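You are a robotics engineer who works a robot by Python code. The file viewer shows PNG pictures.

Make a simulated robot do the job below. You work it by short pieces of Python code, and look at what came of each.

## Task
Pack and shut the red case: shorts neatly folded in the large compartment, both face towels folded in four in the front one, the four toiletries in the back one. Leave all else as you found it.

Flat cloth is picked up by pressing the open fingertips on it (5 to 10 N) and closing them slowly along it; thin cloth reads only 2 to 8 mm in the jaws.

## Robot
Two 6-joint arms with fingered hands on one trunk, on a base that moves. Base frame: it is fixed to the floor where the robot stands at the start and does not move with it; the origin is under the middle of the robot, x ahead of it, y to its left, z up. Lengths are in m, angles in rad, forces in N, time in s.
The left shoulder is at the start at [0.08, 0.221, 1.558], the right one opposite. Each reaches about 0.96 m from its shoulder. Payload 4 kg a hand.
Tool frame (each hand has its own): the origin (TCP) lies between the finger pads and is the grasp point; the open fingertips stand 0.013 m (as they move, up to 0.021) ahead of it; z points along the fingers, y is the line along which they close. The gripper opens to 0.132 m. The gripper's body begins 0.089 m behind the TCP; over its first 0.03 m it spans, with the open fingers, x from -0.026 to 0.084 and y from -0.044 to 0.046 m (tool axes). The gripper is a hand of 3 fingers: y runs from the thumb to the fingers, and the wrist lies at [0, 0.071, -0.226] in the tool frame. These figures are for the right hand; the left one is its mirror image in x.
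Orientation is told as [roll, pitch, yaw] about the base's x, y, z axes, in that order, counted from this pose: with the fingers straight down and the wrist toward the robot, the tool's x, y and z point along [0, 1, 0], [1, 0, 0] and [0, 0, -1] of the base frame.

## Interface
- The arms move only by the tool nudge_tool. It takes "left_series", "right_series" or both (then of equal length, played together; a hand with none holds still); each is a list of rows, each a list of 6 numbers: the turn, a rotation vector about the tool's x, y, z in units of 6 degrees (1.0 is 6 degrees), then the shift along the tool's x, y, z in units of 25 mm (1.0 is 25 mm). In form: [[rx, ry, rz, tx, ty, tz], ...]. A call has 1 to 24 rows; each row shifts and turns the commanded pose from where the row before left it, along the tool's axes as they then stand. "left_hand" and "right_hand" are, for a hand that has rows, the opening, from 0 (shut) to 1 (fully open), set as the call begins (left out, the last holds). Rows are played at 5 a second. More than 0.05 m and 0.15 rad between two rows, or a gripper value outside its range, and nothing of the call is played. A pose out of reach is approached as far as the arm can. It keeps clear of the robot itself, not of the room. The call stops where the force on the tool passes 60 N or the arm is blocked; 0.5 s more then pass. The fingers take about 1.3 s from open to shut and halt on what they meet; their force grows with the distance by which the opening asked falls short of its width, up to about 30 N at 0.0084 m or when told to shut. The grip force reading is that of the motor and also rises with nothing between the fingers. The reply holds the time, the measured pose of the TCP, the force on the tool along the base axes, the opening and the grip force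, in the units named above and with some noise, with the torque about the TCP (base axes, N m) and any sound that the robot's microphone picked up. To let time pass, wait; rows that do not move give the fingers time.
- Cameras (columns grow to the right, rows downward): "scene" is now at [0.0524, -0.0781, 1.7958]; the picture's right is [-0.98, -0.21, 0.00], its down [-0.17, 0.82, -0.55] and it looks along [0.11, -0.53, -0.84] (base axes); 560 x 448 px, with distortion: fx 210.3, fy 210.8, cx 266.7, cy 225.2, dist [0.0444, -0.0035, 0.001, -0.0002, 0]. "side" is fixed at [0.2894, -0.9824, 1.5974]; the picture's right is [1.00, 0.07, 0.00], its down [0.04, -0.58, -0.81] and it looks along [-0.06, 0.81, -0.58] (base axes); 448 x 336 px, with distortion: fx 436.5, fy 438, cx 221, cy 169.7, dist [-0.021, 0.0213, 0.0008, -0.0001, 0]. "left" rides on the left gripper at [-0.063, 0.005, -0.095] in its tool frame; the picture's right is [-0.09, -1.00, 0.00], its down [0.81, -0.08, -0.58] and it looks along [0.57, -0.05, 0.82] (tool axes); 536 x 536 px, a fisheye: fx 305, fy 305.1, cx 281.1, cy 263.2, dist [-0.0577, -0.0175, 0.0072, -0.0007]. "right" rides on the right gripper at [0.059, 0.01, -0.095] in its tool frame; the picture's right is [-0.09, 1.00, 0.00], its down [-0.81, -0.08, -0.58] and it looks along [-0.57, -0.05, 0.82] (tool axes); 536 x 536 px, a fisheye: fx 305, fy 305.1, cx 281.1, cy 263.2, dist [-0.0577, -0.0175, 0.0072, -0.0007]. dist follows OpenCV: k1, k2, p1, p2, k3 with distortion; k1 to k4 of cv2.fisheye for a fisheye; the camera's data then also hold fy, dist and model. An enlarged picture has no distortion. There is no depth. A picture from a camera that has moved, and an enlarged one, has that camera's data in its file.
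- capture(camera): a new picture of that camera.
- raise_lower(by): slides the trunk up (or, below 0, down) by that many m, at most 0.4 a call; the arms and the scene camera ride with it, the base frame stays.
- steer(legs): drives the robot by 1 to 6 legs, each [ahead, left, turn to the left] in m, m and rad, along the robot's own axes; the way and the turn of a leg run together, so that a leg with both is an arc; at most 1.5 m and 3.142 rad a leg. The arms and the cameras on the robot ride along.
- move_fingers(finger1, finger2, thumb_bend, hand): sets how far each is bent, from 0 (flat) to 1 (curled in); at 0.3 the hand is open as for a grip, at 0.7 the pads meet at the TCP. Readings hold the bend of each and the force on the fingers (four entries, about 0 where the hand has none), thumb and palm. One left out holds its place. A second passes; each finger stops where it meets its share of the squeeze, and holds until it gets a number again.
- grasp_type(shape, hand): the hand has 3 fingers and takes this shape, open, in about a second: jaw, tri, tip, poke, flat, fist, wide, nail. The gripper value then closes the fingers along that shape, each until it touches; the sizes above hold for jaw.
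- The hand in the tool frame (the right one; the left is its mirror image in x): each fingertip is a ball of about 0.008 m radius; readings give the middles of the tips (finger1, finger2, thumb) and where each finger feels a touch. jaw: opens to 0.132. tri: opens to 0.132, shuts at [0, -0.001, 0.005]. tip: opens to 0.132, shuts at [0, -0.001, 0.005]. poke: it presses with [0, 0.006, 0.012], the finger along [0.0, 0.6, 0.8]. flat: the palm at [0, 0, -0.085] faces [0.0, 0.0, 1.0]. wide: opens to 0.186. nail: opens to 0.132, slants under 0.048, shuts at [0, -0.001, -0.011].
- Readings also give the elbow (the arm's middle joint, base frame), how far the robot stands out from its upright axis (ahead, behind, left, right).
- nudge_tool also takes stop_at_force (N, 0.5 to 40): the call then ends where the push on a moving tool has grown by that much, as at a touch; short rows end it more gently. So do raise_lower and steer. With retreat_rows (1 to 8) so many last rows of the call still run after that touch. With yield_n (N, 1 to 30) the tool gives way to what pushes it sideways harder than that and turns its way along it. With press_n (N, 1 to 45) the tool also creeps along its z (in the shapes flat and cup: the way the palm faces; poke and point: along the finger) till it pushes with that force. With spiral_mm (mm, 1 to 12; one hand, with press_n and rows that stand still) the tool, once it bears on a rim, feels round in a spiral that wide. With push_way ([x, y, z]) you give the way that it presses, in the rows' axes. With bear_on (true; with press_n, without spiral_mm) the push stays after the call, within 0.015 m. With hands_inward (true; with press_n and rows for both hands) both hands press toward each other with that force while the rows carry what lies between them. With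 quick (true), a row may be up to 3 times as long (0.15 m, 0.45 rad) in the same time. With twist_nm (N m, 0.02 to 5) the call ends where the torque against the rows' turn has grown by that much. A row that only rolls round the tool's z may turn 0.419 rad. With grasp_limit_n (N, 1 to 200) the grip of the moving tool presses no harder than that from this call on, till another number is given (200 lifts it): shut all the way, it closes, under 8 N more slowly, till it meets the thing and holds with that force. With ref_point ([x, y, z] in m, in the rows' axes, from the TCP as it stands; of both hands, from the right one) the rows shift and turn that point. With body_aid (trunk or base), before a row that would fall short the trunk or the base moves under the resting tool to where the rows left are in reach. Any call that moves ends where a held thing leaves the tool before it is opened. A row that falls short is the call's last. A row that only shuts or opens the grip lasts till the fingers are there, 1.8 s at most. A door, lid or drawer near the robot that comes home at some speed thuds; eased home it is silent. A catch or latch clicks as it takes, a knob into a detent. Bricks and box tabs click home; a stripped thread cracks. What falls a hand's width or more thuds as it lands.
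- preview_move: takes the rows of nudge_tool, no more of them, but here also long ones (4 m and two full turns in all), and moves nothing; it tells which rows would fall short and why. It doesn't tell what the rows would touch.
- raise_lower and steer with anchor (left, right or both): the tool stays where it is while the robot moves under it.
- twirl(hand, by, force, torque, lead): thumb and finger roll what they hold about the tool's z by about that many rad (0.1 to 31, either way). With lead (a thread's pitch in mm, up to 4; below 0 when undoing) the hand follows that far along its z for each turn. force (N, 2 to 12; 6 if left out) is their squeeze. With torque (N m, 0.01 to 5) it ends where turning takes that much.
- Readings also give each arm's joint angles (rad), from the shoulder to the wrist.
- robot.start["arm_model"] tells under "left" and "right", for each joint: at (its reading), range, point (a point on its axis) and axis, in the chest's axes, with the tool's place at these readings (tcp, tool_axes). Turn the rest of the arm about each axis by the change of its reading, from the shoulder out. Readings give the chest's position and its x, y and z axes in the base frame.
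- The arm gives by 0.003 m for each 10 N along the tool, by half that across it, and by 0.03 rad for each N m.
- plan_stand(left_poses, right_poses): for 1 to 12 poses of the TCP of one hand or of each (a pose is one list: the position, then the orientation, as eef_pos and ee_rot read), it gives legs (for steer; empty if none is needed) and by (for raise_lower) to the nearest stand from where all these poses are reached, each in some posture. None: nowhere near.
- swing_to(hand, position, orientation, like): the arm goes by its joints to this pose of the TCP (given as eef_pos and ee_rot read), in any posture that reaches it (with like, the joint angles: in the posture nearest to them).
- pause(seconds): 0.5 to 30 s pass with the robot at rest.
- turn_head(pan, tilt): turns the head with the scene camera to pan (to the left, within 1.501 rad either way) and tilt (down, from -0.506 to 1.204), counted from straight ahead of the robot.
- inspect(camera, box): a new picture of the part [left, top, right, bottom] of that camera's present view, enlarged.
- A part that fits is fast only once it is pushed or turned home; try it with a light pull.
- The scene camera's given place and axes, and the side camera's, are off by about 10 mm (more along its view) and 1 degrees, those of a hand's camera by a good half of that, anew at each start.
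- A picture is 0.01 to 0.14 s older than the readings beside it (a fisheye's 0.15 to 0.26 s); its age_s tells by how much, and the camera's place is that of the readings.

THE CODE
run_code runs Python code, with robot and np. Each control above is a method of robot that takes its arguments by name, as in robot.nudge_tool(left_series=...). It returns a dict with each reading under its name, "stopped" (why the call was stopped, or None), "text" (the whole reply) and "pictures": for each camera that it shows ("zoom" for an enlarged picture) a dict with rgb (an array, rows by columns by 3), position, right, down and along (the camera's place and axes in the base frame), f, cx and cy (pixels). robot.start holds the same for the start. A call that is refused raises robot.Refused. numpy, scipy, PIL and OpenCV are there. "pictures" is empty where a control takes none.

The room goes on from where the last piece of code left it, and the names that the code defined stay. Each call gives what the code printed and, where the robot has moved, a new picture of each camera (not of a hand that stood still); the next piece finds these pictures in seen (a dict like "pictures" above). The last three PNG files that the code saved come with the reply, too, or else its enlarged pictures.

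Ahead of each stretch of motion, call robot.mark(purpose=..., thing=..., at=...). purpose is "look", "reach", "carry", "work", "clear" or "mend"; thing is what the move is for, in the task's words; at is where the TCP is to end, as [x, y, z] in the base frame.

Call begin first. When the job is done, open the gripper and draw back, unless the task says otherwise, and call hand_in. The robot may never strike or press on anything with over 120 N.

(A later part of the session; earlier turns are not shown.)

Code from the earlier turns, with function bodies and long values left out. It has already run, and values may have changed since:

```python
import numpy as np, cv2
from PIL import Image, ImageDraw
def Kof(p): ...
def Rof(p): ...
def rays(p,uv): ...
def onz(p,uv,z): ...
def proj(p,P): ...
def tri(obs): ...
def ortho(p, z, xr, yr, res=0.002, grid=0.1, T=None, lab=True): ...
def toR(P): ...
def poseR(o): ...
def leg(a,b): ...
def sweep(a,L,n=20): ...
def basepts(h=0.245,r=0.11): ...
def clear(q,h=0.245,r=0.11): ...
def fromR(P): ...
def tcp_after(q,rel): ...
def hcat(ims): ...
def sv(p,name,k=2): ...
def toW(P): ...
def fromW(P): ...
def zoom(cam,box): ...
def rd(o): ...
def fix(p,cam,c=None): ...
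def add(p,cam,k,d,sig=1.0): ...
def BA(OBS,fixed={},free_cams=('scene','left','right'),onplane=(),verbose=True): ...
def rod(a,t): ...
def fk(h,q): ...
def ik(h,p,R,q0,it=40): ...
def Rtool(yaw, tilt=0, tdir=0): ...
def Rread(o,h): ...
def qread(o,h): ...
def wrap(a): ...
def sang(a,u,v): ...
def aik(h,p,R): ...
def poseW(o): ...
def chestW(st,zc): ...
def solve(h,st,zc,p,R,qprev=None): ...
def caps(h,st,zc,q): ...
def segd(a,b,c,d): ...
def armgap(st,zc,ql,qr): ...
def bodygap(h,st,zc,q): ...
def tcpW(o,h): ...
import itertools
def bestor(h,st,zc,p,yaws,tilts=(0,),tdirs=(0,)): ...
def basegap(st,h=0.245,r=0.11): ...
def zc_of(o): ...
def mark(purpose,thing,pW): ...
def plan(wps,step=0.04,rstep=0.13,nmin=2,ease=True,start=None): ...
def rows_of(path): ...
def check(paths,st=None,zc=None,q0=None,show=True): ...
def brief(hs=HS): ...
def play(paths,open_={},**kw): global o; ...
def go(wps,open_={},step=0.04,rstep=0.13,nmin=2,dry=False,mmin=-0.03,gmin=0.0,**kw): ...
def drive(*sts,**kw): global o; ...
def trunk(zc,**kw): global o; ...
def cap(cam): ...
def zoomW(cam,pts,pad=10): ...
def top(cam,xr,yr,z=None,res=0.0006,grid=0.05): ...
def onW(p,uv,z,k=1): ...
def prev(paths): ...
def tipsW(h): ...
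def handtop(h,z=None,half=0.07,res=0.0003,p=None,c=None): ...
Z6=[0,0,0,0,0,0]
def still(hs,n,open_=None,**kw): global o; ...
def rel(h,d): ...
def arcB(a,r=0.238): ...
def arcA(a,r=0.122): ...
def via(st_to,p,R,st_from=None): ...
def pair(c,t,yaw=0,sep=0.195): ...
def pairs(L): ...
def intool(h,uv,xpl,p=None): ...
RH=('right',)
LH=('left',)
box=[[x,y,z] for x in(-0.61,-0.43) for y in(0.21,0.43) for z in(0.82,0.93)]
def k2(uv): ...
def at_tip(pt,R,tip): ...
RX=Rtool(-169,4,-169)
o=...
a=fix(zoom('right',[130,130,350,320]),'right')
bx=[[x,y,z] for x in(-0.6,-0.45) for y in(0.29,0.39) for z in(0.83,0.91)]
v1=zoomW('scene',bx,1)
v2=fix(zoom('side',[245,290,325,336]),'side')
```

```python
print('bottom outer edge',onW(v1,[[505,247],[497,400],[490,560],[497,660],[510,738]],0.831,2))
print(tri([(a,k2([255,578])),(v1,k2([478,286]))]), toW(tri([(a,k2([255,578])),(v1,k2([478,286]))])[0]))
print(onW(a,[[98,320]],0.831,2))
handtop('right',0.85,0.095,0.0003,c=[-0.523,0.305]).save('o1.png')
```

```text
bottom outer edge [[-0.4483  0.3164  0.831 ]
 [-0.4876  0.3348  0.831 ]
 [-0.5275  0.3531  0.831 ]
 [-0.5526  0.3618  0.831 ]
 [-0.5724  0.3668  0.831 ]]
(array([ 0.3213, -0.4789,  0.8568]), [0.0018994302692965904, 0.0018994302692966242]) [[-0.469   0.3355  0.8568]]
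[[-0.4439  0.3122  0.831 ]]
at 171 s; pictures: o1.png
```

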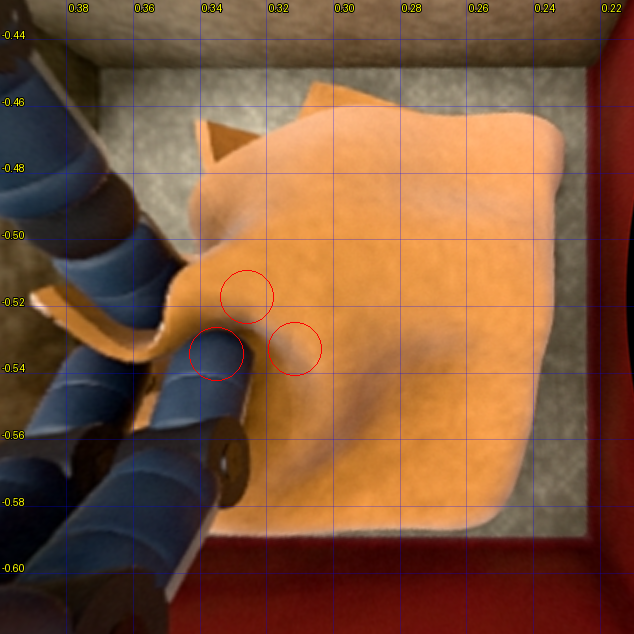

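```python
st=poseW(o); zc=zc_of(o); q=qread(o,'right')
for p in ([-0.526,0.32,1.1],[-0.526,0.32,1.2],[-0.6,0.42,1.22],[-0.72,0.55,1.22],[-0.78,0.6,1.1],[-0.78,0.5,0.9]):
    print(p,[(yw,t,round(float(solve('right',st,zc,p,Rtool(yw,t,0),q)[1]),2)) for yw in(-170,-130) for t in(0,20,40)])
print(tcpW(o,'left'))
```

```text
[-0.526, 0.32, 1.1] [(-170, 0, 0.28), (-170, 20, 0.44), (-170, 40, 0.59), (-130, 0, 0.29), (-130, 20, 0.54), (-130, 40, 0.65)]
[-0.526, 0.32, 1.2] [(-170, 0, 0.2), (-170, 20, 0.3), (-170, 40, 0.37), (-130, 0, 0.09), (-130, 20, 0.34), (-130, 40, 0.44)]
[-0.6, 0.42, 1.22] [(-170, 0, 0.02), (-170, 20, 0.1), (-170, 40, 0.08), (-130, 0, 0.02), (-130, 20, 0.18), (-130, 40, 0.11)]
[-0.72, 0.55, 1.22] [(-170, 0, -0.02), (-170, 20, -0.13), (-170, 40, -0.09), (-130, 0, 0.01), (-130, 20, -0.14), (-130, 40, -0.14)]
[-0.78, 0.6, 1.1] [(-170, 0, 0.13), (-170, 20, 0.12), (-170, 40, 0.25), (-130, 0, 0.12), (-130, 20, 0.07), (-130, 40, 0.17)]
[-0.78, 0.5, 0.9] [(-170, 0, 0.01), (-170, 20, 0.48), (-170, 40, 0.46), (-130, 0, 0.63), (-130, 20, 0.5), (-130, 40, 0.37)]
(array([-0.79  ,  0.9499,  0.9164]), array([[-0.0026,  0.9323,  0.3616],
       [ 1.    ,  0.0041, -0.0034],
       [-0.0047,  0.3616, -0.9323]]))
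at 171 s; pictures: none, as the robot has not moved
```

```python
mark("mend","orange face towel",[-0.66,0.6,1.24])
trunk(1.585)
w={'right':[([-0.525,0.31,1.02],Rtool(-165,3,0)),([-0.525,0.31,1.15],Rtool(-155,10,0)),([-0.55,0.34,1.24],Rtool(-145,18,0))]}
pv=prev(plan(w,0.028)); print(pv); go(w,step=0.028,grasp_limit_n=200,open_={'right':0.0})
c=tcpW(o,'right')[0]; bx=[[c[0]+x,c[1]+y,z] for x in(-0.1,0.1) for y in(-0.12,0.12) for z in(0.83,1.26)]
v1=zoomW('scene',bx,3); v2=zoomW('side',bx,3)
hcat([Image.fromarray(v['rgb']) for v in(v1,v2)]).save('o1.png')
```

```text
chest 1.5852 None
['every row is in reach']
rows 13 {'right': (np.float64(0.39), 12, np.float64(0.39))} armgap 0.316@0 body 0.067 jump 0.08 lowest link 1.12
right [-0.5513  0.34    1.2406] yaw -144 z [ 0.31  0.   -0.95] F [ 0.6  0.7 -1.5] w 0.0022 g 29.8
at 176 s; pictures: scene, right, left, side, o1.png
```

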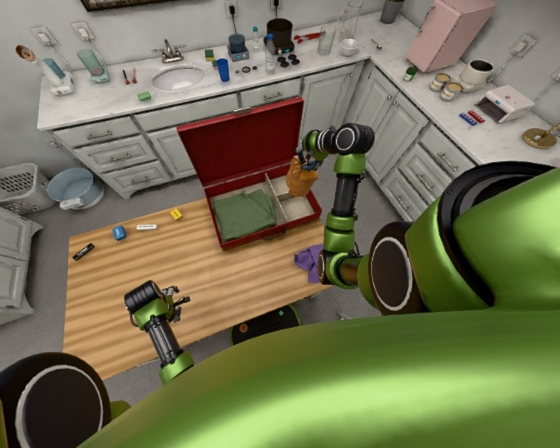

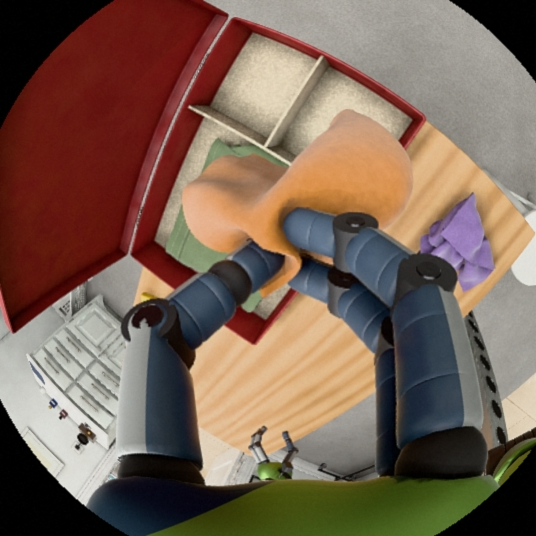

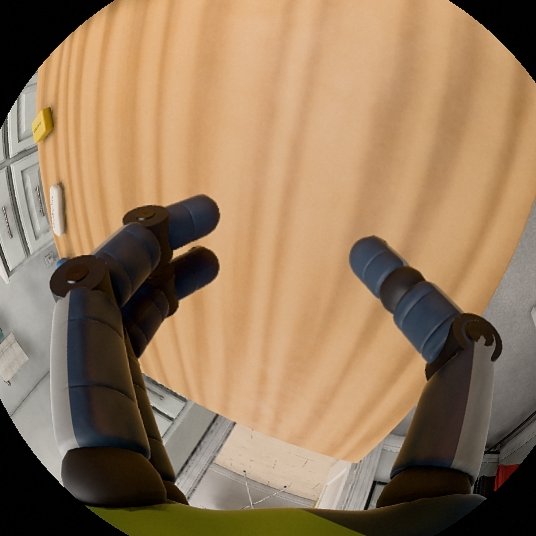

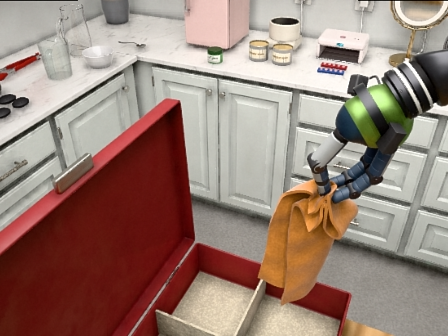

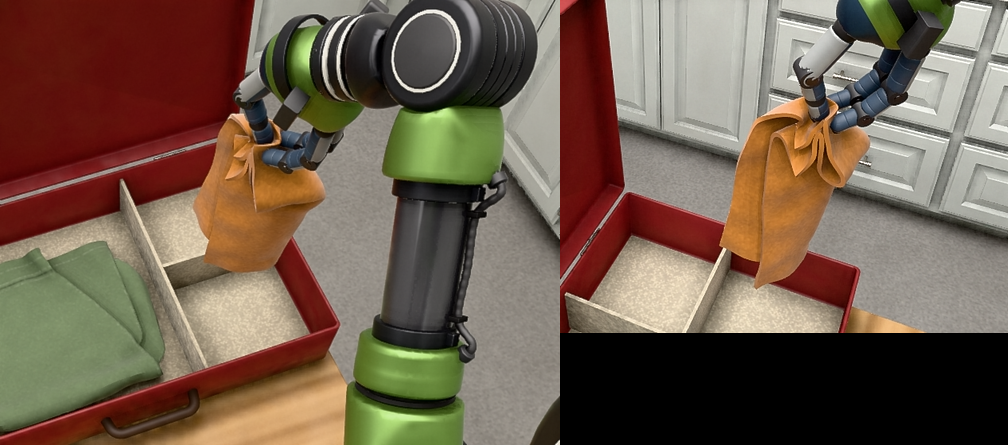

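```python
v2=fix(zoom('side',[230,160,400,315]),'side'); sv(v2,'o1.png')
v1=fix(zoom('scene',[278,148,330,202]),'scene'); sv(v1,'o2.png')
for ua,ub in (((262,277),(None)),): pass
```

```text
at 176 s; pictures: o1.png, o2.png
```

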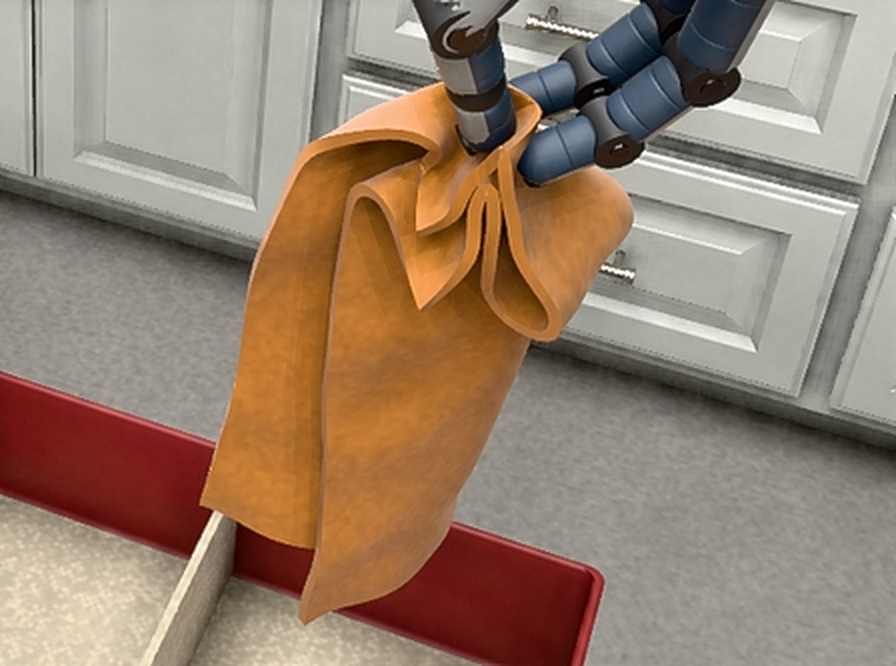

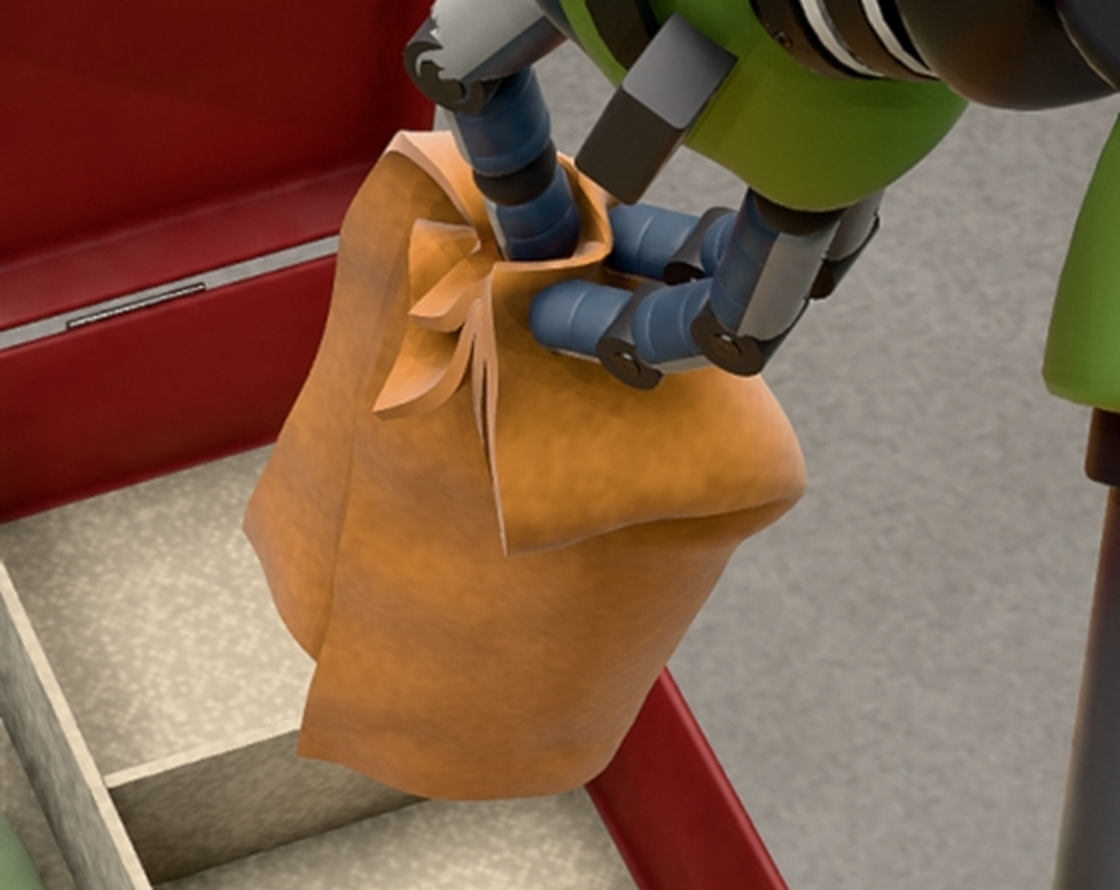

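```python
for ua,ub in (((203,505),(243,525)),((305,622),(300,757)),((420,308),(375,413)),((550,340),(507,555))):
    X1,e=tri([(v2,k2(ua)),(v1,k2(ub))]); print(toW(X1)-tcpW(o,'right')[0],np.round(e,4))
st=poseW(o); zc=zc_of(o); q=qread(o,'right')
for p in ([-0.66,0.52,1.2],[-0.76,0.64,1.15],[-0.83,0.66,1.10],[-0.80,0.66,1.05],[-0.74,0.66,1.0],[-0.68,0.66,0.97],[-0.74,0.66,0.92],[-0.79,0.66,0.86]):
    print(p,[(t,td,round(float(solve('right',st,zc,p,Rtool(-90,t,td),q)[1]),2)) for t,td in((0,0),(15,0),(15,180),(15,90))])
```

```text
[[ 0.075   0.0337 -0.1817]] [0.0013 0.0013]
[[ 0.0324  0.0295 -0.233 ]] [0.0002 0.0002]
[[ 0.0068  0.0381 -0.0539]] [0.0004 0.0004]
[[-0.032   0.0206 -0.0669]] [0.0001 0.0001]
[-0.66, 0.52, 1.2] [(0, 0, -0.1), (15, 0, 0.08), (15, 180, -0.22), (15, 90, -0.02)]
[-0.76, 0.64, 1.15] [(0, 0, 0.23), (15, 0, 0.14), (15, 180, 0.07), (15, 90, 0.25)]
[-0.83, 0.66, 1.1] [(0, 0, 0.24), (15, 0, 0.17), (15, 180, 0.28), (15, 90, 0.24)]
[-0.8, 0.66, 1.05] [(0, 0, 0.41), (15, 0, 0.34), (15, 180, 0.36), (15, 90, 0.43)]
[-0.74, 0.66, 1.0] [(0, 0, 0.62), (15, 0, 0.57), (15, 180, 0.41), (15, 90, 0.65)]
[-0.68, 0.66, 0.97] [(0, 0, 0.64), (15, 0, 0.78), (15, 180, 0.46), (15, 90, 0.66)]
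[-0.74, 0.66, 0.92] [(0, 0, 0.8), (15, 0, 0.82), (15, 180, 0.59), (15, 90, 0.79)]
[-0.79, 0.66, 0.86] [(0, 0, 0.72), (15, 0, 0.79), (15, 180, 0.56), (15, 90, 0.66)]
at 176 s; pictures: none, as the robot has not moved
```

```python
RM=Rtool(-90)
w={'right':[([-0.66,0.52,1.20],Rtool(-120,14,10)),([-0.77,0.63,1.14],Rtool(-96,4,30)),([-0.855,0.655,1.085],RM)]}
w2={'right':[([-0.82,0.655,1.035],RM),([-0.75,0.655,0.985],RM),([-0.675,0.655,0.955],RM)]}
pv=prev(plan(w,0.035)); print(pv)
if pv==['every row is in reach']:
    mark("mend","orange face towel",[-0.79,0.655,0.86])
    go(w,step=0.035); go(w2,step=0.022)
    bx=[[x,y,z] for x in(-0.93,-0.6) for y in(0.52,0.78) for z in(0.82,0.98)]
    v1=zoomW('scene',bx,3); sv(v1,'o1.png')
```

```text
['every row is in reach']
rows 16 {'right': (np.float64(0.14), 7, np.float64(0.23))} armgap 0.167@15 body 0.056 jump 0.09 lowest link 1.15
right [-0.8546  0.6557  1.0855] yaw -90 z [ 0.  0. -1.] F [ 1.1  1.1 -0.4] w 0.0026 g 29.9
rows 12 {'right': (np.float64(0.25), 0, np.float64(0.67))} armgap 0.167@0 body 0.052 jump 0.07 lowest link 1.12
right [-0.6737  0.656   0.9545] yaw -90 z [-0.  0. -1.] F [ 1.   1.3 -0.2] w 0.0026 g 29.6
at 183 s; pictures: scene, right, side, o1.png
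```

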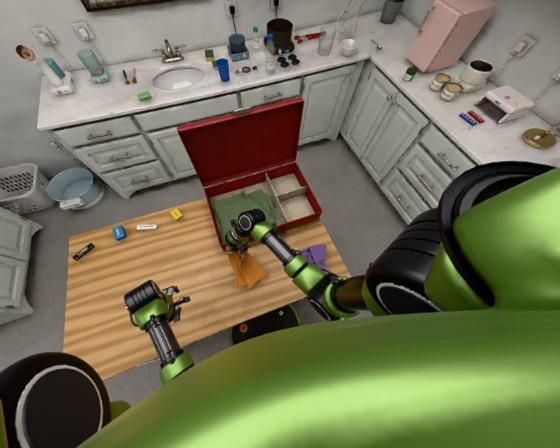

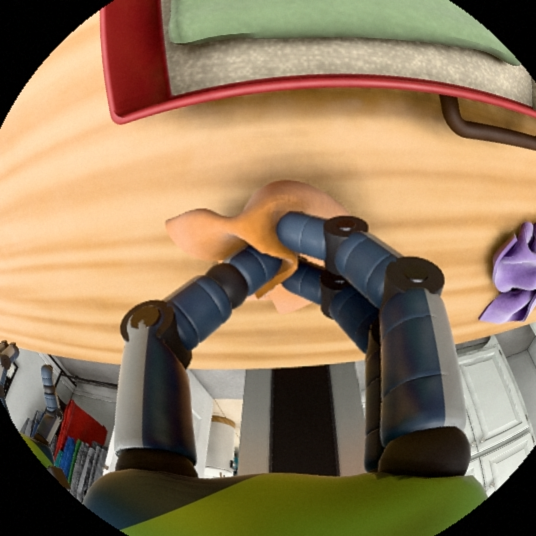

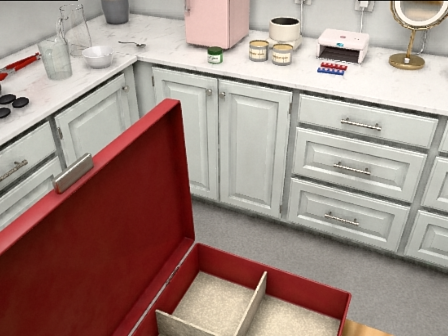

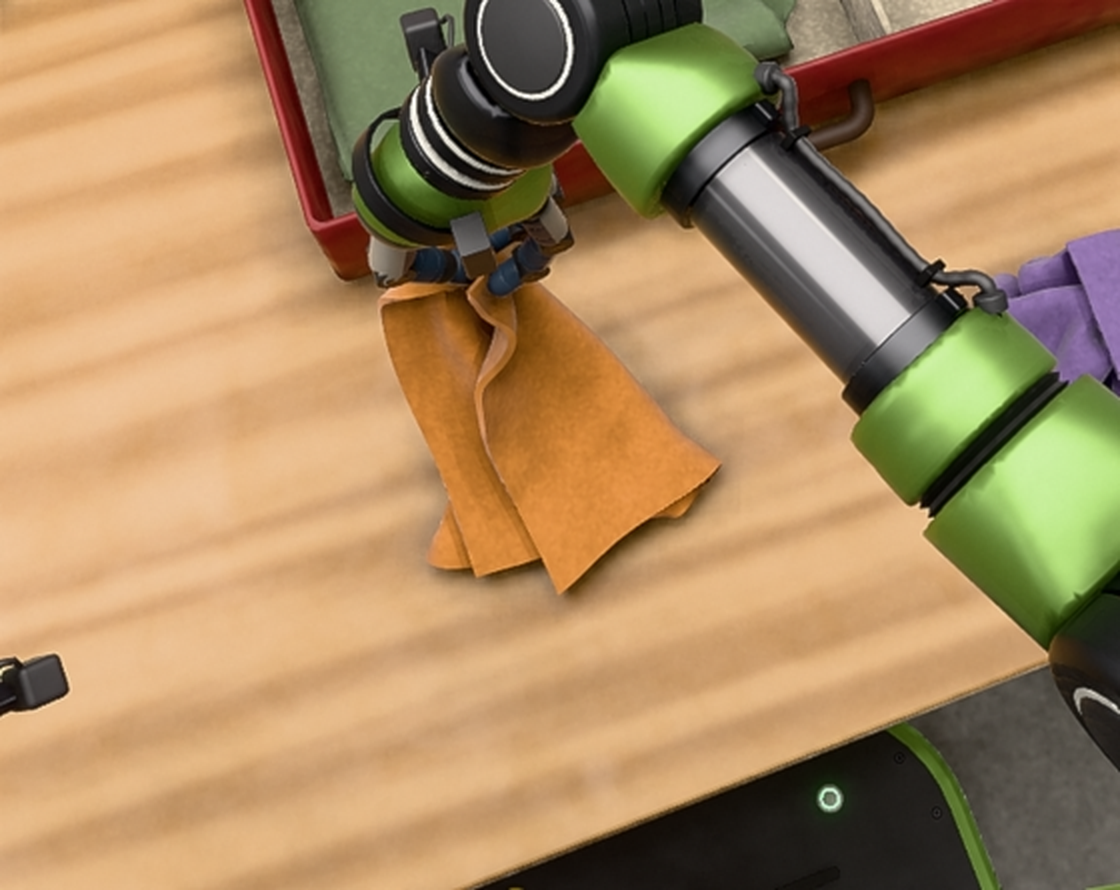

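```python
st=poseW(o); zc=zc_of(o); q=qread(o,'right'); ql=qread(o,'left')
for p in ([-0.73,0.63,1.17],[-0.70,0.65,1.18]):
    print(p,[(yw,t,round(float(solve('right',st,zc,p,Rtool(yw,t,20),q)[1]),2)) for yw in(-70,-45) for t in(0,15,30,45)])
for p in ([-0.83,0.76,0.99],[-0.76,0.68,0.95]):
  for az in(-70,-45,-20):
    print(p,az,[(t,round(float(solve('left',st,zc,p,Rtool(az+90,t,az),ql)[1]),2),round(float(solve('left',st,zc,p,Rtool(az+90,t,az),ql)[0][4]),2)) for t in(45,60,75)])
```

```text
[-0.73, 0.63, 1.17] [(-70, 0, -0.05), (-70, 15, 0.15), (-70, 30, 0.11), (-70, 45, 0.1), (-45, 0, -0.29), (-45, 15, -0.13), (-45, 30, 0.11), (-45, 45, 0.09)]
[-0.7, 0.65, 1.18] [(-70, 0, -0.04), (-70, 15, 0.14), (-70, 30, 0.17), (-70, 45, 0.14), (-45, 0, -0.28), (-45, 15, -0.14), (-45, 30, 0.09), (-45, 45, 0.14)]
[-0.83, 0.76, 0.99] -70 [(45, -0.1, -2.11), (60, -0.17, -2.18), (75, -0.24, -2.25)]
[-0.83, 0.76, 0.99] -45 [(45, 0.24, -1.77), (60, 0.1, -1.91), (75, -0.04, -2.05)]
[-0.83, 0.76, 0.99] -20 [(45, 0.34, -1.08), (60, 0.33, -1.31), (75, 0.06, -1.95)]
[-0.76, 0.68, 0.95] -70 [(45, 0.2, -1.8), (60, 0.19, -1.82), (75, 0.14, -1.87)]
[-0.76, 0.68, 0.95] -45 [(45, 0.66, -1.35), (60, 0.67, -1.34), (75, 0.58, -1.41)]
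[-0.76, 0.68, 0.95] -20 [(45, 0.61, -0.67), (60, -0.66, -1.76), (75, -0.6, -1.92)]
at 183 s; pictures: none, as the robot has not moved
```

```python
w={'right':[([-0.70,0.64,1.06],Rtool(-80,10,20)),([-0.70,0.62,1.175],Rtool(-60,25,20))],
   'left':[([-0.80,0.86,0.97],Rtool(25,35,-25)),([-0.805,0.755,0.99],Rtool(45,55,-45))]}
pv=prev(plan(w,0.035)); print(pv); go(w,step=0.035,dry=True)
if pv==['every row is in reach']:
    mark("mend","orange face towel",[-0.76,0.68,0.95])
    go(w,{'left':0.06},step=0.035)
    bx=[[x,y,z] for x in(-0.82,-0.6) for y in(0.52,0.76) for z in(0.82,1.18)]
    v1=zoomW('scene',bx,3); sv(v1,'o1.png')
    vl=cap('left'); sv(vl,'o2.png')
```

```text
["left hand would fall short: row 3, 4, 5, 6, 7, 8, 9, 10, 11 (row 3: the arm would meet the robot's body; short by 0.005 m and 0.035 rad; the last pose is in reach with the trunk moved by -0.75 m; with body_aid the robot looks for a place from which the rows are in reach)"]
rows 11 {'right': (np.float64(0.15), 10, np.float64(0.15)), 'left': (np.float64(0.13), 1, np.float64(0.23))} armgap 0.178@4 body -0.041 jump 0.12 lowest link 1.07
at 183 s; pictures: scene, side
```

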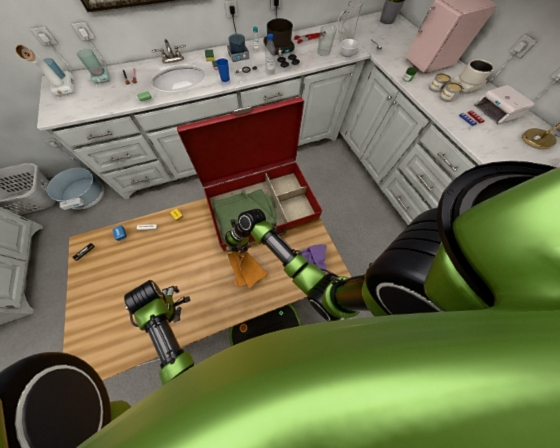

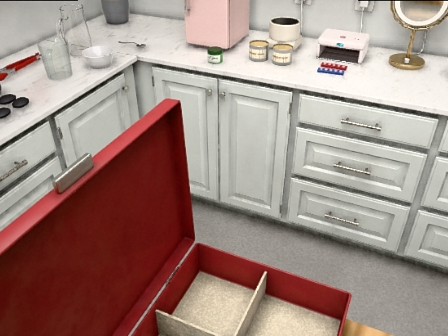

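```python
res=[]
for az,t,d in itertools.product((-60,-50,-40,-30),(40,50,60),(0.07,0.1)):
    R=Rtool(az+90,t,az); pe=np.array([-0.74,0.66,0.95])-d*R[:,2]
    for mid in ([-0.74,0.86,0.97],[-0.70,0.84,0.98],[-0.77,0.80,0.97]):
        w={'right':[([-0.70,0.64,1.06],Rtool(-80,10,20)),([-0.70,0.62,1.175],Rtool(-60,25,20))],'left':[(mid,Rtool((az+90)/2,(t+21)/2,az/2)),(pe,R)]}
        c=check(plan(w,0.035),show=False); res.append((round(float(min(c['m'],5*c['body'])),2),az,t,d,mid,round(float(c['body']),3),pe.round(3).tolist()))
for r in sorted(res,reverse=True)[:10]: print(r)
```

```text
(0.05, -40, 40, 0.1, [-0.7, 0.84, 0.98], 0.009, [-0.789, 0.701, 1.027])
(0.05, -50, 40, 0.1, [-0.7, 0.84, 0.98], 0.009, [-0.781, 0.709, 1.027])
(0.04, -30, 50, 0.1, [-0.7, 0.84, 0.98], 0.007, [-0.806, 0.698, 1.014])
(0.04, -30, 40, 0.1, [-0.7, 0.84, 0.98], 0.008, [-0.796, 0.692, 1.027])
(0.04, -30, 40, 0.07, [-0.7, 0.84, 0.98], 0.009, [-0.779, 0.682, 1.004])
(0.04, -40, 50, 0.1, [-0.7, 0.84, 0.98], 0.008, [-0.799, 0.709, 1.014])
(0.04, -40, 50, 0.07, [-0.7, 0.84, 0.98], 0.008, [-0.781, 0.694, 0.995])
(0.04, -40, 40, 0.07, [-0.7, 0.84, 0.98], 0.009, [-0.774, 0.689, 1.004])
(0.04, -50, 50, 0.1, [-0.7, 0.84, 0.98], 0.008, [-0.789, 0.719, 1.014])
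(0.04, -50, 50, 0.07, [-0.7, 0.84, 0.98], 0.008, [-0.774, 0.701, 0.995])
at 183 s; pictures: none, as the robot has not moved
```

```python
w={'right':[([-0.68,0.65,1.0],Rtool(-86,4,20)),([-0.70,0.635,1.10],Rtool(-74,15,20)),([-0.70,0.61,1.175],Rtool(-60,25,20))],
   'left':[([-0.735,0.905,0.96],Rtool(6,22,-5)),([-0.735,0.80,0.985],Rtool(26,36,-28)),([-0.785,0.735,1.005],Rtool(45,50,-45))]}
pv=prev(plan(w,0.035)); print(pv); go(w,step=0.035,dry=True)
if pv==['every row is in reach']:
    mark("mend","orange face towel",[-0.76,0.68,0.95])
    go(w,{'left':0.06},step=0.035)
    bx=[[x,y,z] for x in(-0.82,-0.6) for y in(0.52,0.76) for z in(0.82,1.18)]
    v1=zoomW('scene',bx,3); sv(v1,'o1.png')
    vl=cap('left'); sv(vl,'o2.png')
```

```text
['every row is in reach']
rows 12 {'right': (np.float64(0.13), 11, np.float64(0.13)), 'left': (np.float64(0.06), 2, np.float64(0.35))} armgap 0.108@6 body 0.005 jump 0.13 lowest link 1.10
rows 12 {'right': (np.float64(0.13), 11, np.float64(0.13)), 'left': (np.float64(0.06), 2, np.float64(0.35))} armgap 0.108@6 body 0.005 jump 0.13 lowest link 1.10
right [-0.7005  0.6093  1.1748] yaw -61 z [ 0.4   0.15 -0.91] F [ 2.2  2.2 -1.5] w 0.0027 g 30.0
left [-0.7858  0.7341  1.0047] yaw 45 z [ 0.54 -0.54 -0.64] F [-0.4  4.   3.5] w 0.0598 g 0.0
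at 188 s; pictures: scene, right, left, side, o1.png, o2.png
```

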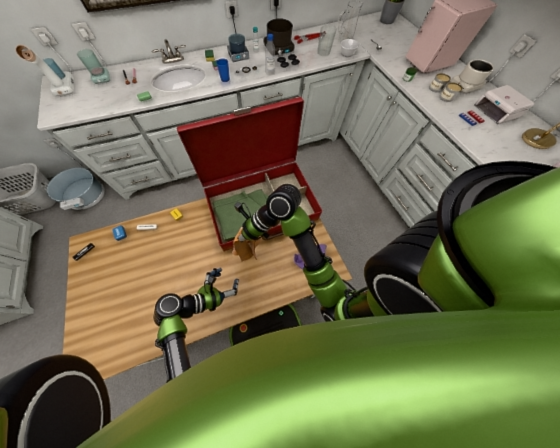

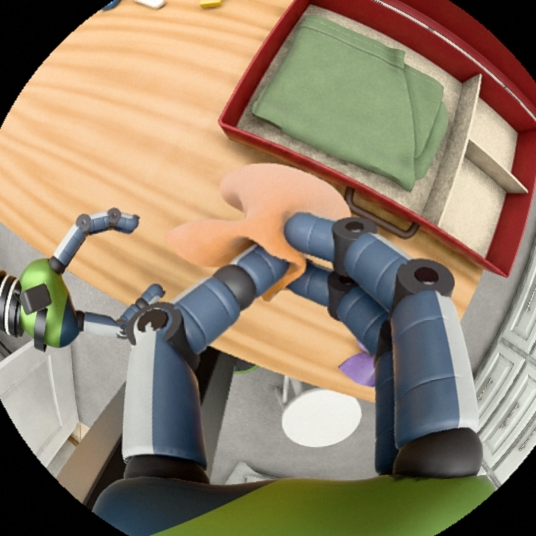

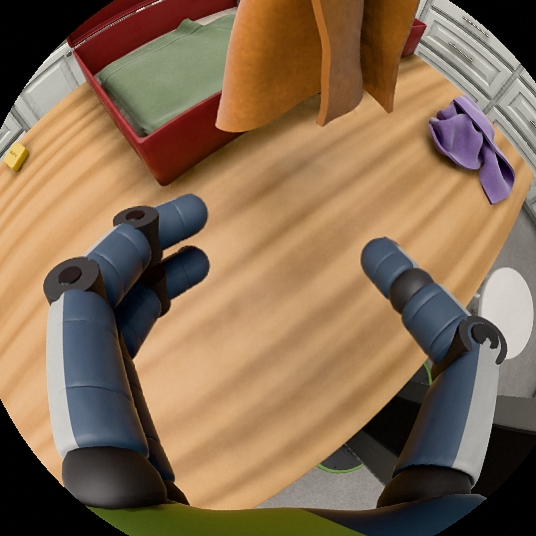

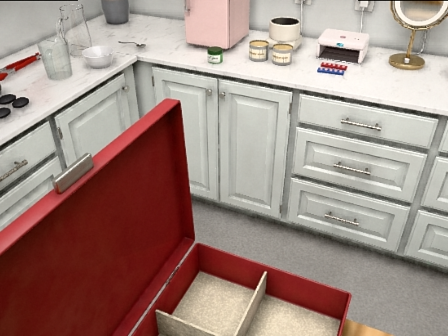

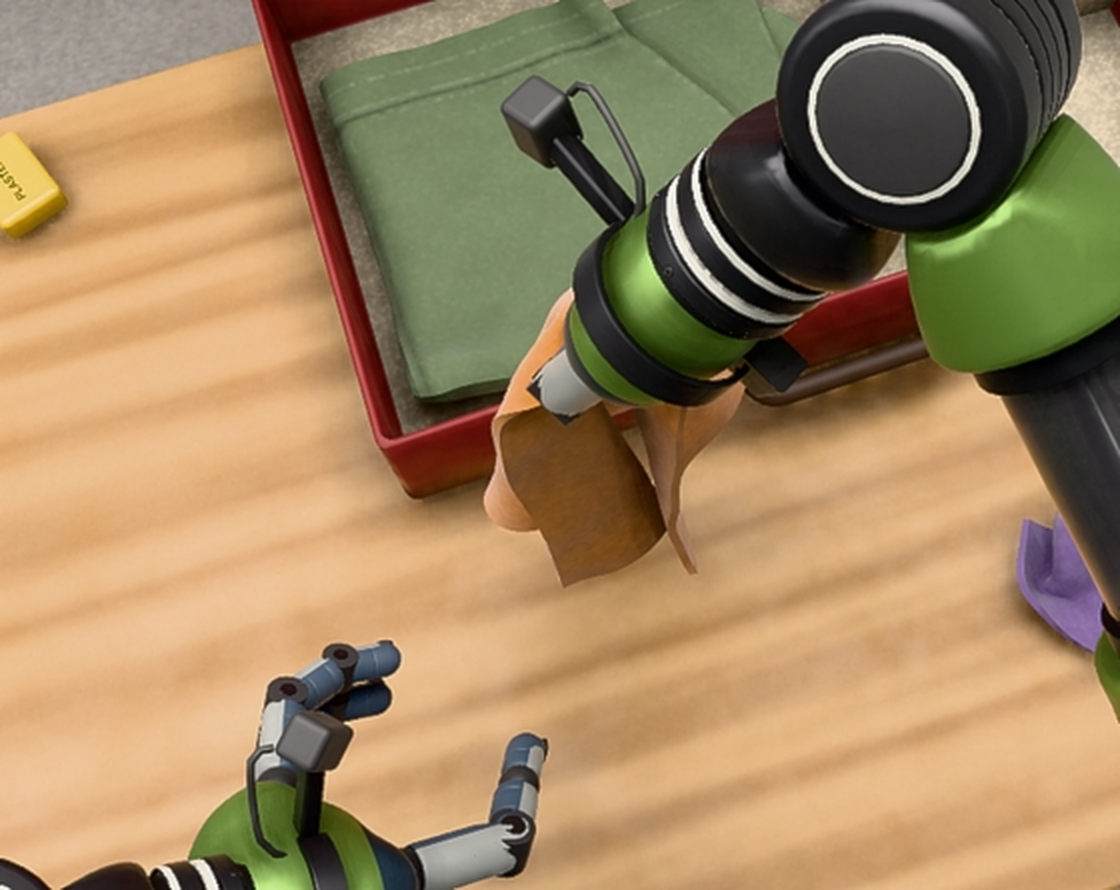

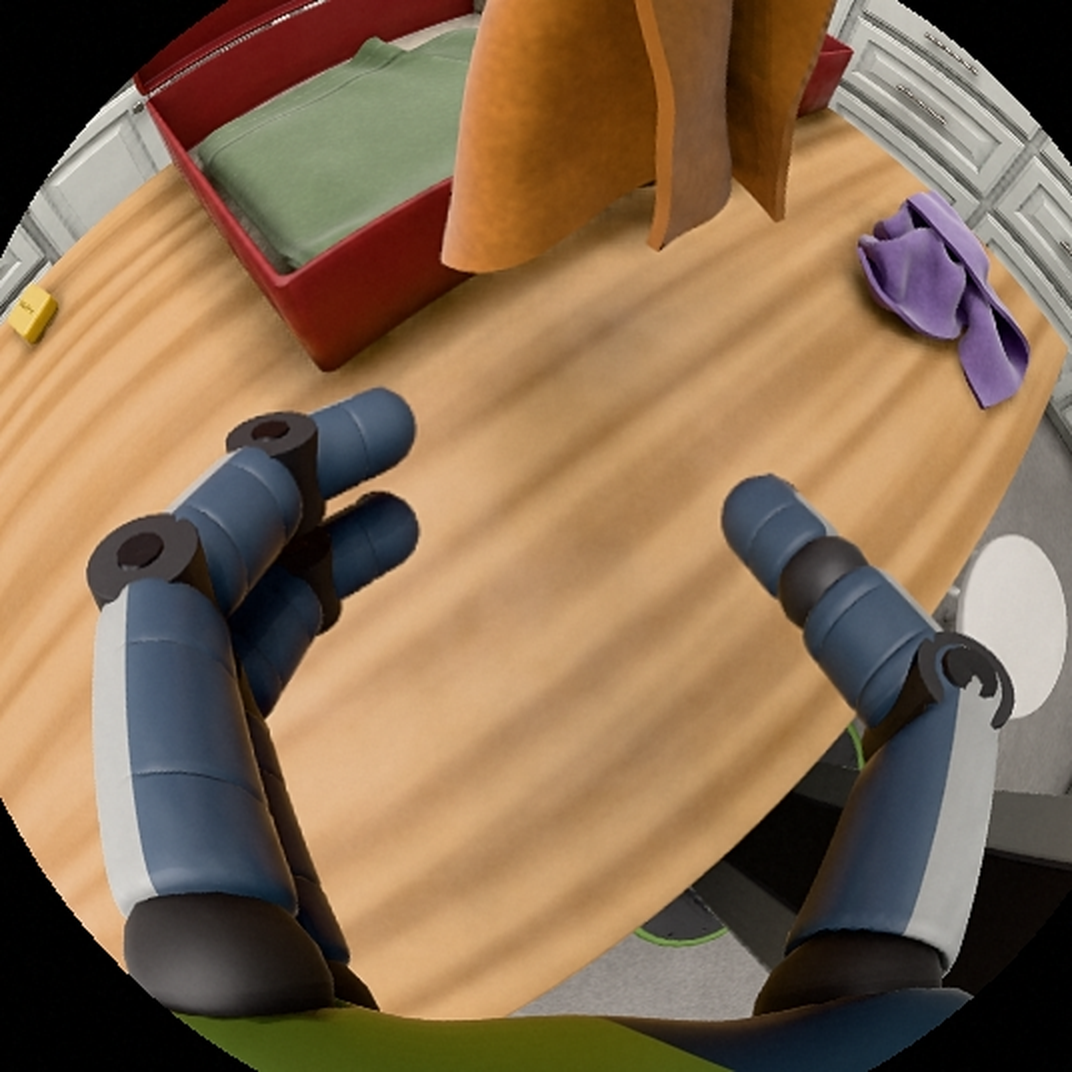

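```python
for n,ua,ub in (('C2',(655,249),(563,586)),('bend',(728,200),(664,535)),('C3',(781,220),(694,573)),('lobe',(470,272),(505,528)),('mid bottom',(700,226),(625,567))):
    X1,e=tri([(vl,k2(ua)),(v1,k2(ub))]); print(n,toW(X1),np.round(e,4))
# the edge above C2: match along epipolar lines
def curve_match(pa,A,pb,B):
    B=np.array(B,float); t=np.linspace(0,len(B)-1,200); Bd=np.c_[np.interp(t,range(len(B)),B[:,0]),np.interp(t,range(len(B)),B[:,1])]
    for a in A:
        r=[tri([(pa,k2(a)),(pb,k2(b))]) for b in Bd]; i=int(np.argmin([x[1][0] for x in r])); print(a,toW(r[i][0]),round(r[i][1][0],4))
curve_match(vl,[(660,200),(664,130),(657,60),(645,5)],v1,[(563,586),(550,552),(535,522),(508,478),(498,440),(503,412)])
```

```text
C2 [[-0.7439  0.6665  0.9925]] [0. 0.]
bend [[-0.7323  0.6135  0.9761]] [0.0012 0.0012]
C3 [[-0.7527  0.6062  0.9781]] [0.0018 0.0018]
lobe [[-0.6888  0.6871  0.9438]] [0.0011 0.0011]
mid bottom [[-0.7398  0.6364  0.9795]] [0.0011 0.0011]
(660, 200) [[-0.7411  0.6665  1.0097]] 0.0001
(664, 130) [[-0.7373  0.6668  1.0311]] 0.0001
(657, 60) [[-0.732   0.668   1.0497]] 0.0001
(645, 5) [[-0.7274  0.6696  1.0636]] 0.0001
at 188 s; pictures: none, as the robot has not moved
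```

```python
for az in(-80,-70,-60):
    print(az,[(t,round(float(solve('left',poseW(o),zc_of(o),[-0.739,0.65,1.012],Rtool(az+90,t,az),qread(o,'left'))[1]),2)) for t in(40,50,60)])
RC=Rtool(25,50,-65); pc=np.array([-0.740,0.651,1.011])
w={'left':[(pc-0.045*RC[:,2]+[0,0,-0.008],RC),(pc,RC)]}
pv=prev(plan(w,0.02)); print(pv)
if pv==['every row is in reach']:
    go(w,{'left':0.042},step=0.02)
    sv(cap('left'),'o1.png',1.5)
```

```text
-80 [(40, 0.0), (50, 0.03), (60, 0.03)]
-70 [(40, 0.15), (50, 0.18), (60, 0.19)]
-60 [(40, 0.31), (50, 0.36), (60, 0.38)]
['every row is in reach']
rows 7 {'left': (np.float64(0.15), 3, np.float64(0.27))} armgap 0.063@6 body 0.012 jump 0.07 lowest link 1.11
left [-0.7401  0.6512  1.0104] yaw 25 z [ 0.32 -0.69 -0.65] F [0.1 2.8 3.7] w 0.0416 g 0.1
at 191 s; pictures: scene, left, side, o1.png
```

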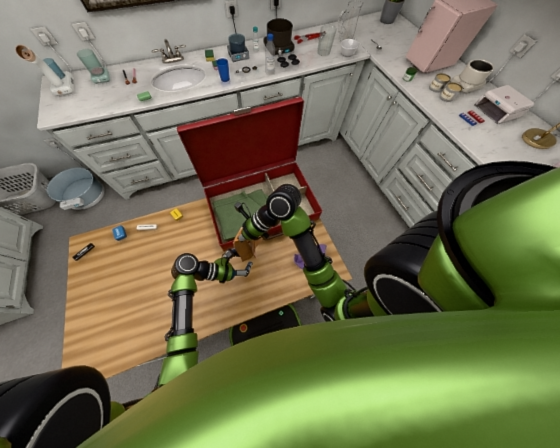

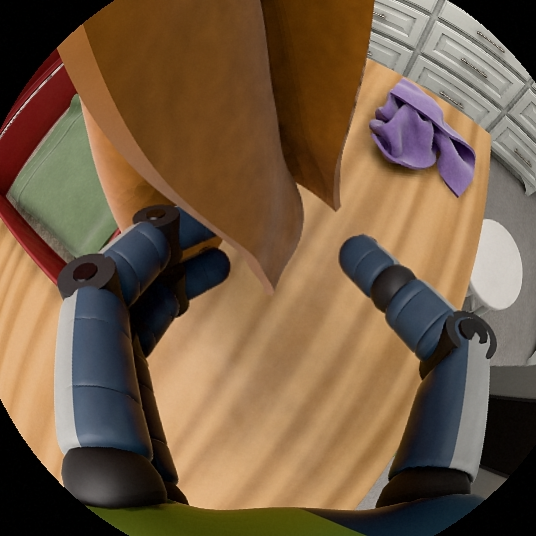

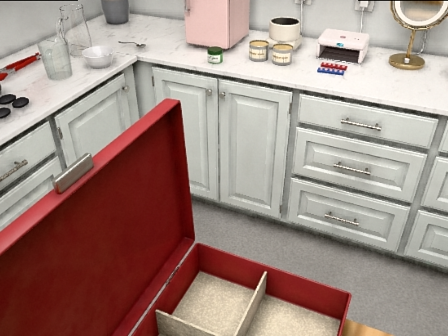

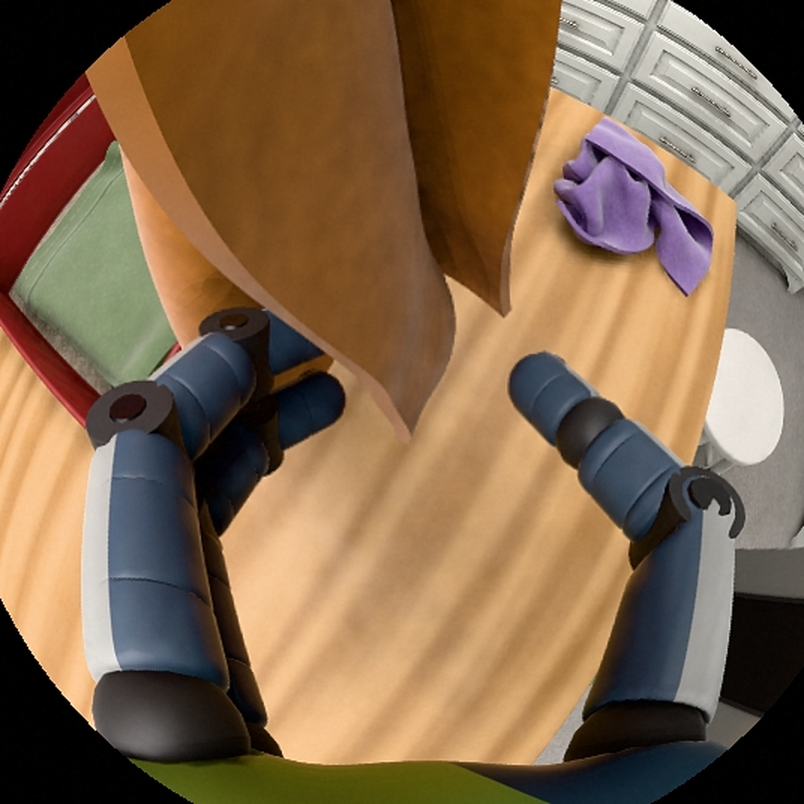

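```python
still(LH,2,0.0,grasp_limit_n=200); brief(LH)
w={'left':[([-0.715,0.72,1.04],Rtool(18,42,-45)),([-0.66,0.80,1.095],Rtool(6,36,-12)),([-0.645,0.822,1.11],Rtool(3,38,-5))],
   'right':[([-0.69,0.612,1.155],Rtool(-48,28,15)),([-0.66,0.616,1.12],Rtool(-25,36,10)),([-0.645,0.618,1.11],Rtool(-15,38,8))]}
pv=prev(plan(w,0.025)); print(pv); go(w,step=0.025,dry=True)
if pv==['every row is in reach'] and o['left_gripper_force']>15:
    mark("work","orange face towel",[-0.645,0.822,1.11])
    go(w,step=0.025)
    bx=[[x,y,z] for x in(-0.75,-0.6) for y in(0.52,0.9) for z in(0.82,1.15)]
    v1=zoomW('scene',bx,3); sv(v1,'o1.png')
```

```text
left [-0.7401  0.6515  1.011 ] yaw 25 z [ 0.32 -0.69 -0.65] F [0.1 2.7 3.9] w 0.0 g 30.2
['left hand would fall short: row 9 (row 9: joint 5 at its end (1 is at the shoulder); short by 0.012 m and 0.052 rad; no clear posture reaches the last pose from here; it does with the base 0.1 m ahead and 0.0 to the left; it does with the tool turned by [-0.087, 0.209, 0.122] rad about the base axes; with body_aid the robot looks for a place from which the rows are in reach)']
rows 11 {'left': (np.float64(-0.06), 10, np.float64(-0.06)), 'right': (np.float64(0.07), 10, np.float64(0.07))} armgap 0.056@10 body 0.052 jump 0.11 lowest link 1.12
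at 194 s; pictures: scene, left, side
```

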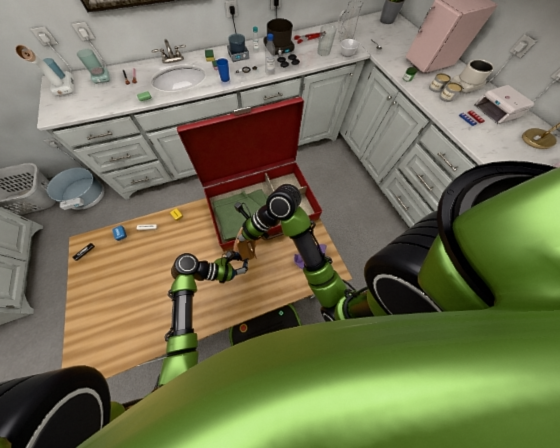

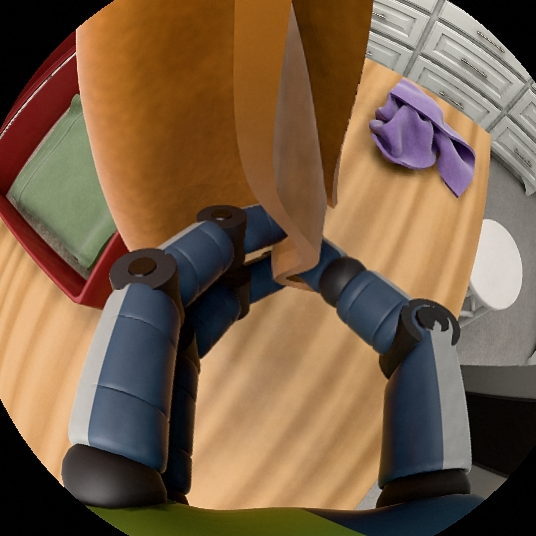

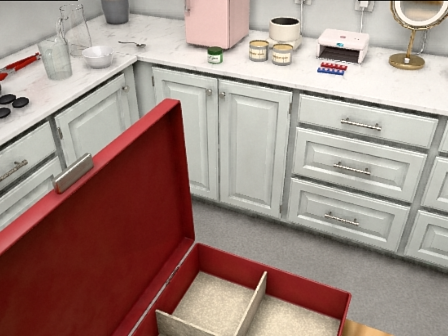

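```python
w={'left':[([-0.715,0.72,1.04],Rtool(20,45,-45)),([-0.665,0.795,1.09],Rtool(12,44,-15)),([-0.65,0.818,1.105],Rtool(10,45,-8))],
   'right':[([-0.69,0.612,1.155],Rtool(-48,28,15)),([-0.665,0.616,1.12],Rtool(-25,37,10)),([-0.65,0.618,1.105],Rtool(-15,39,8))]}
pv=prev(plan(w,0.025)); print(pv)
if pv==['every row is in reach']:
    mark("work","orange face towel",[-0.65,0.818,1.105])
    go(w,step=0.025)
    bx=[[x,y,z] for x in(-0.75,-0.6) for y in(0.52,0.9) for z in(0.82,1.15)]
    v1=zoomW('scene',bx,3); sv(v1,'o1.png')
```

```text
['every row is in reach']
rows 11 {'left': (np.float64(0.15), 10, np.float64(0.15)), 'right': (np.float64(0.08), 5, np.float64(0.1))} armgap 0.061@10 body 0.046 jump 0.10 lowest link 1.12
left [-0.6504  0.8189  1.1043] yaw 17 z [ 0.7  -0.1  -0.71] F [-3.1 -0.1  0.8] w 0.0 g 29.7
right [-0.6503  0.6185  1.1051] yaw -21 z [ 0.63  0.09 -0.77] F [ 3.   3.5 -0.3] w 0.0026 g 29.7
at 198 s; pictures: scene, right, left, side, o1.png
```

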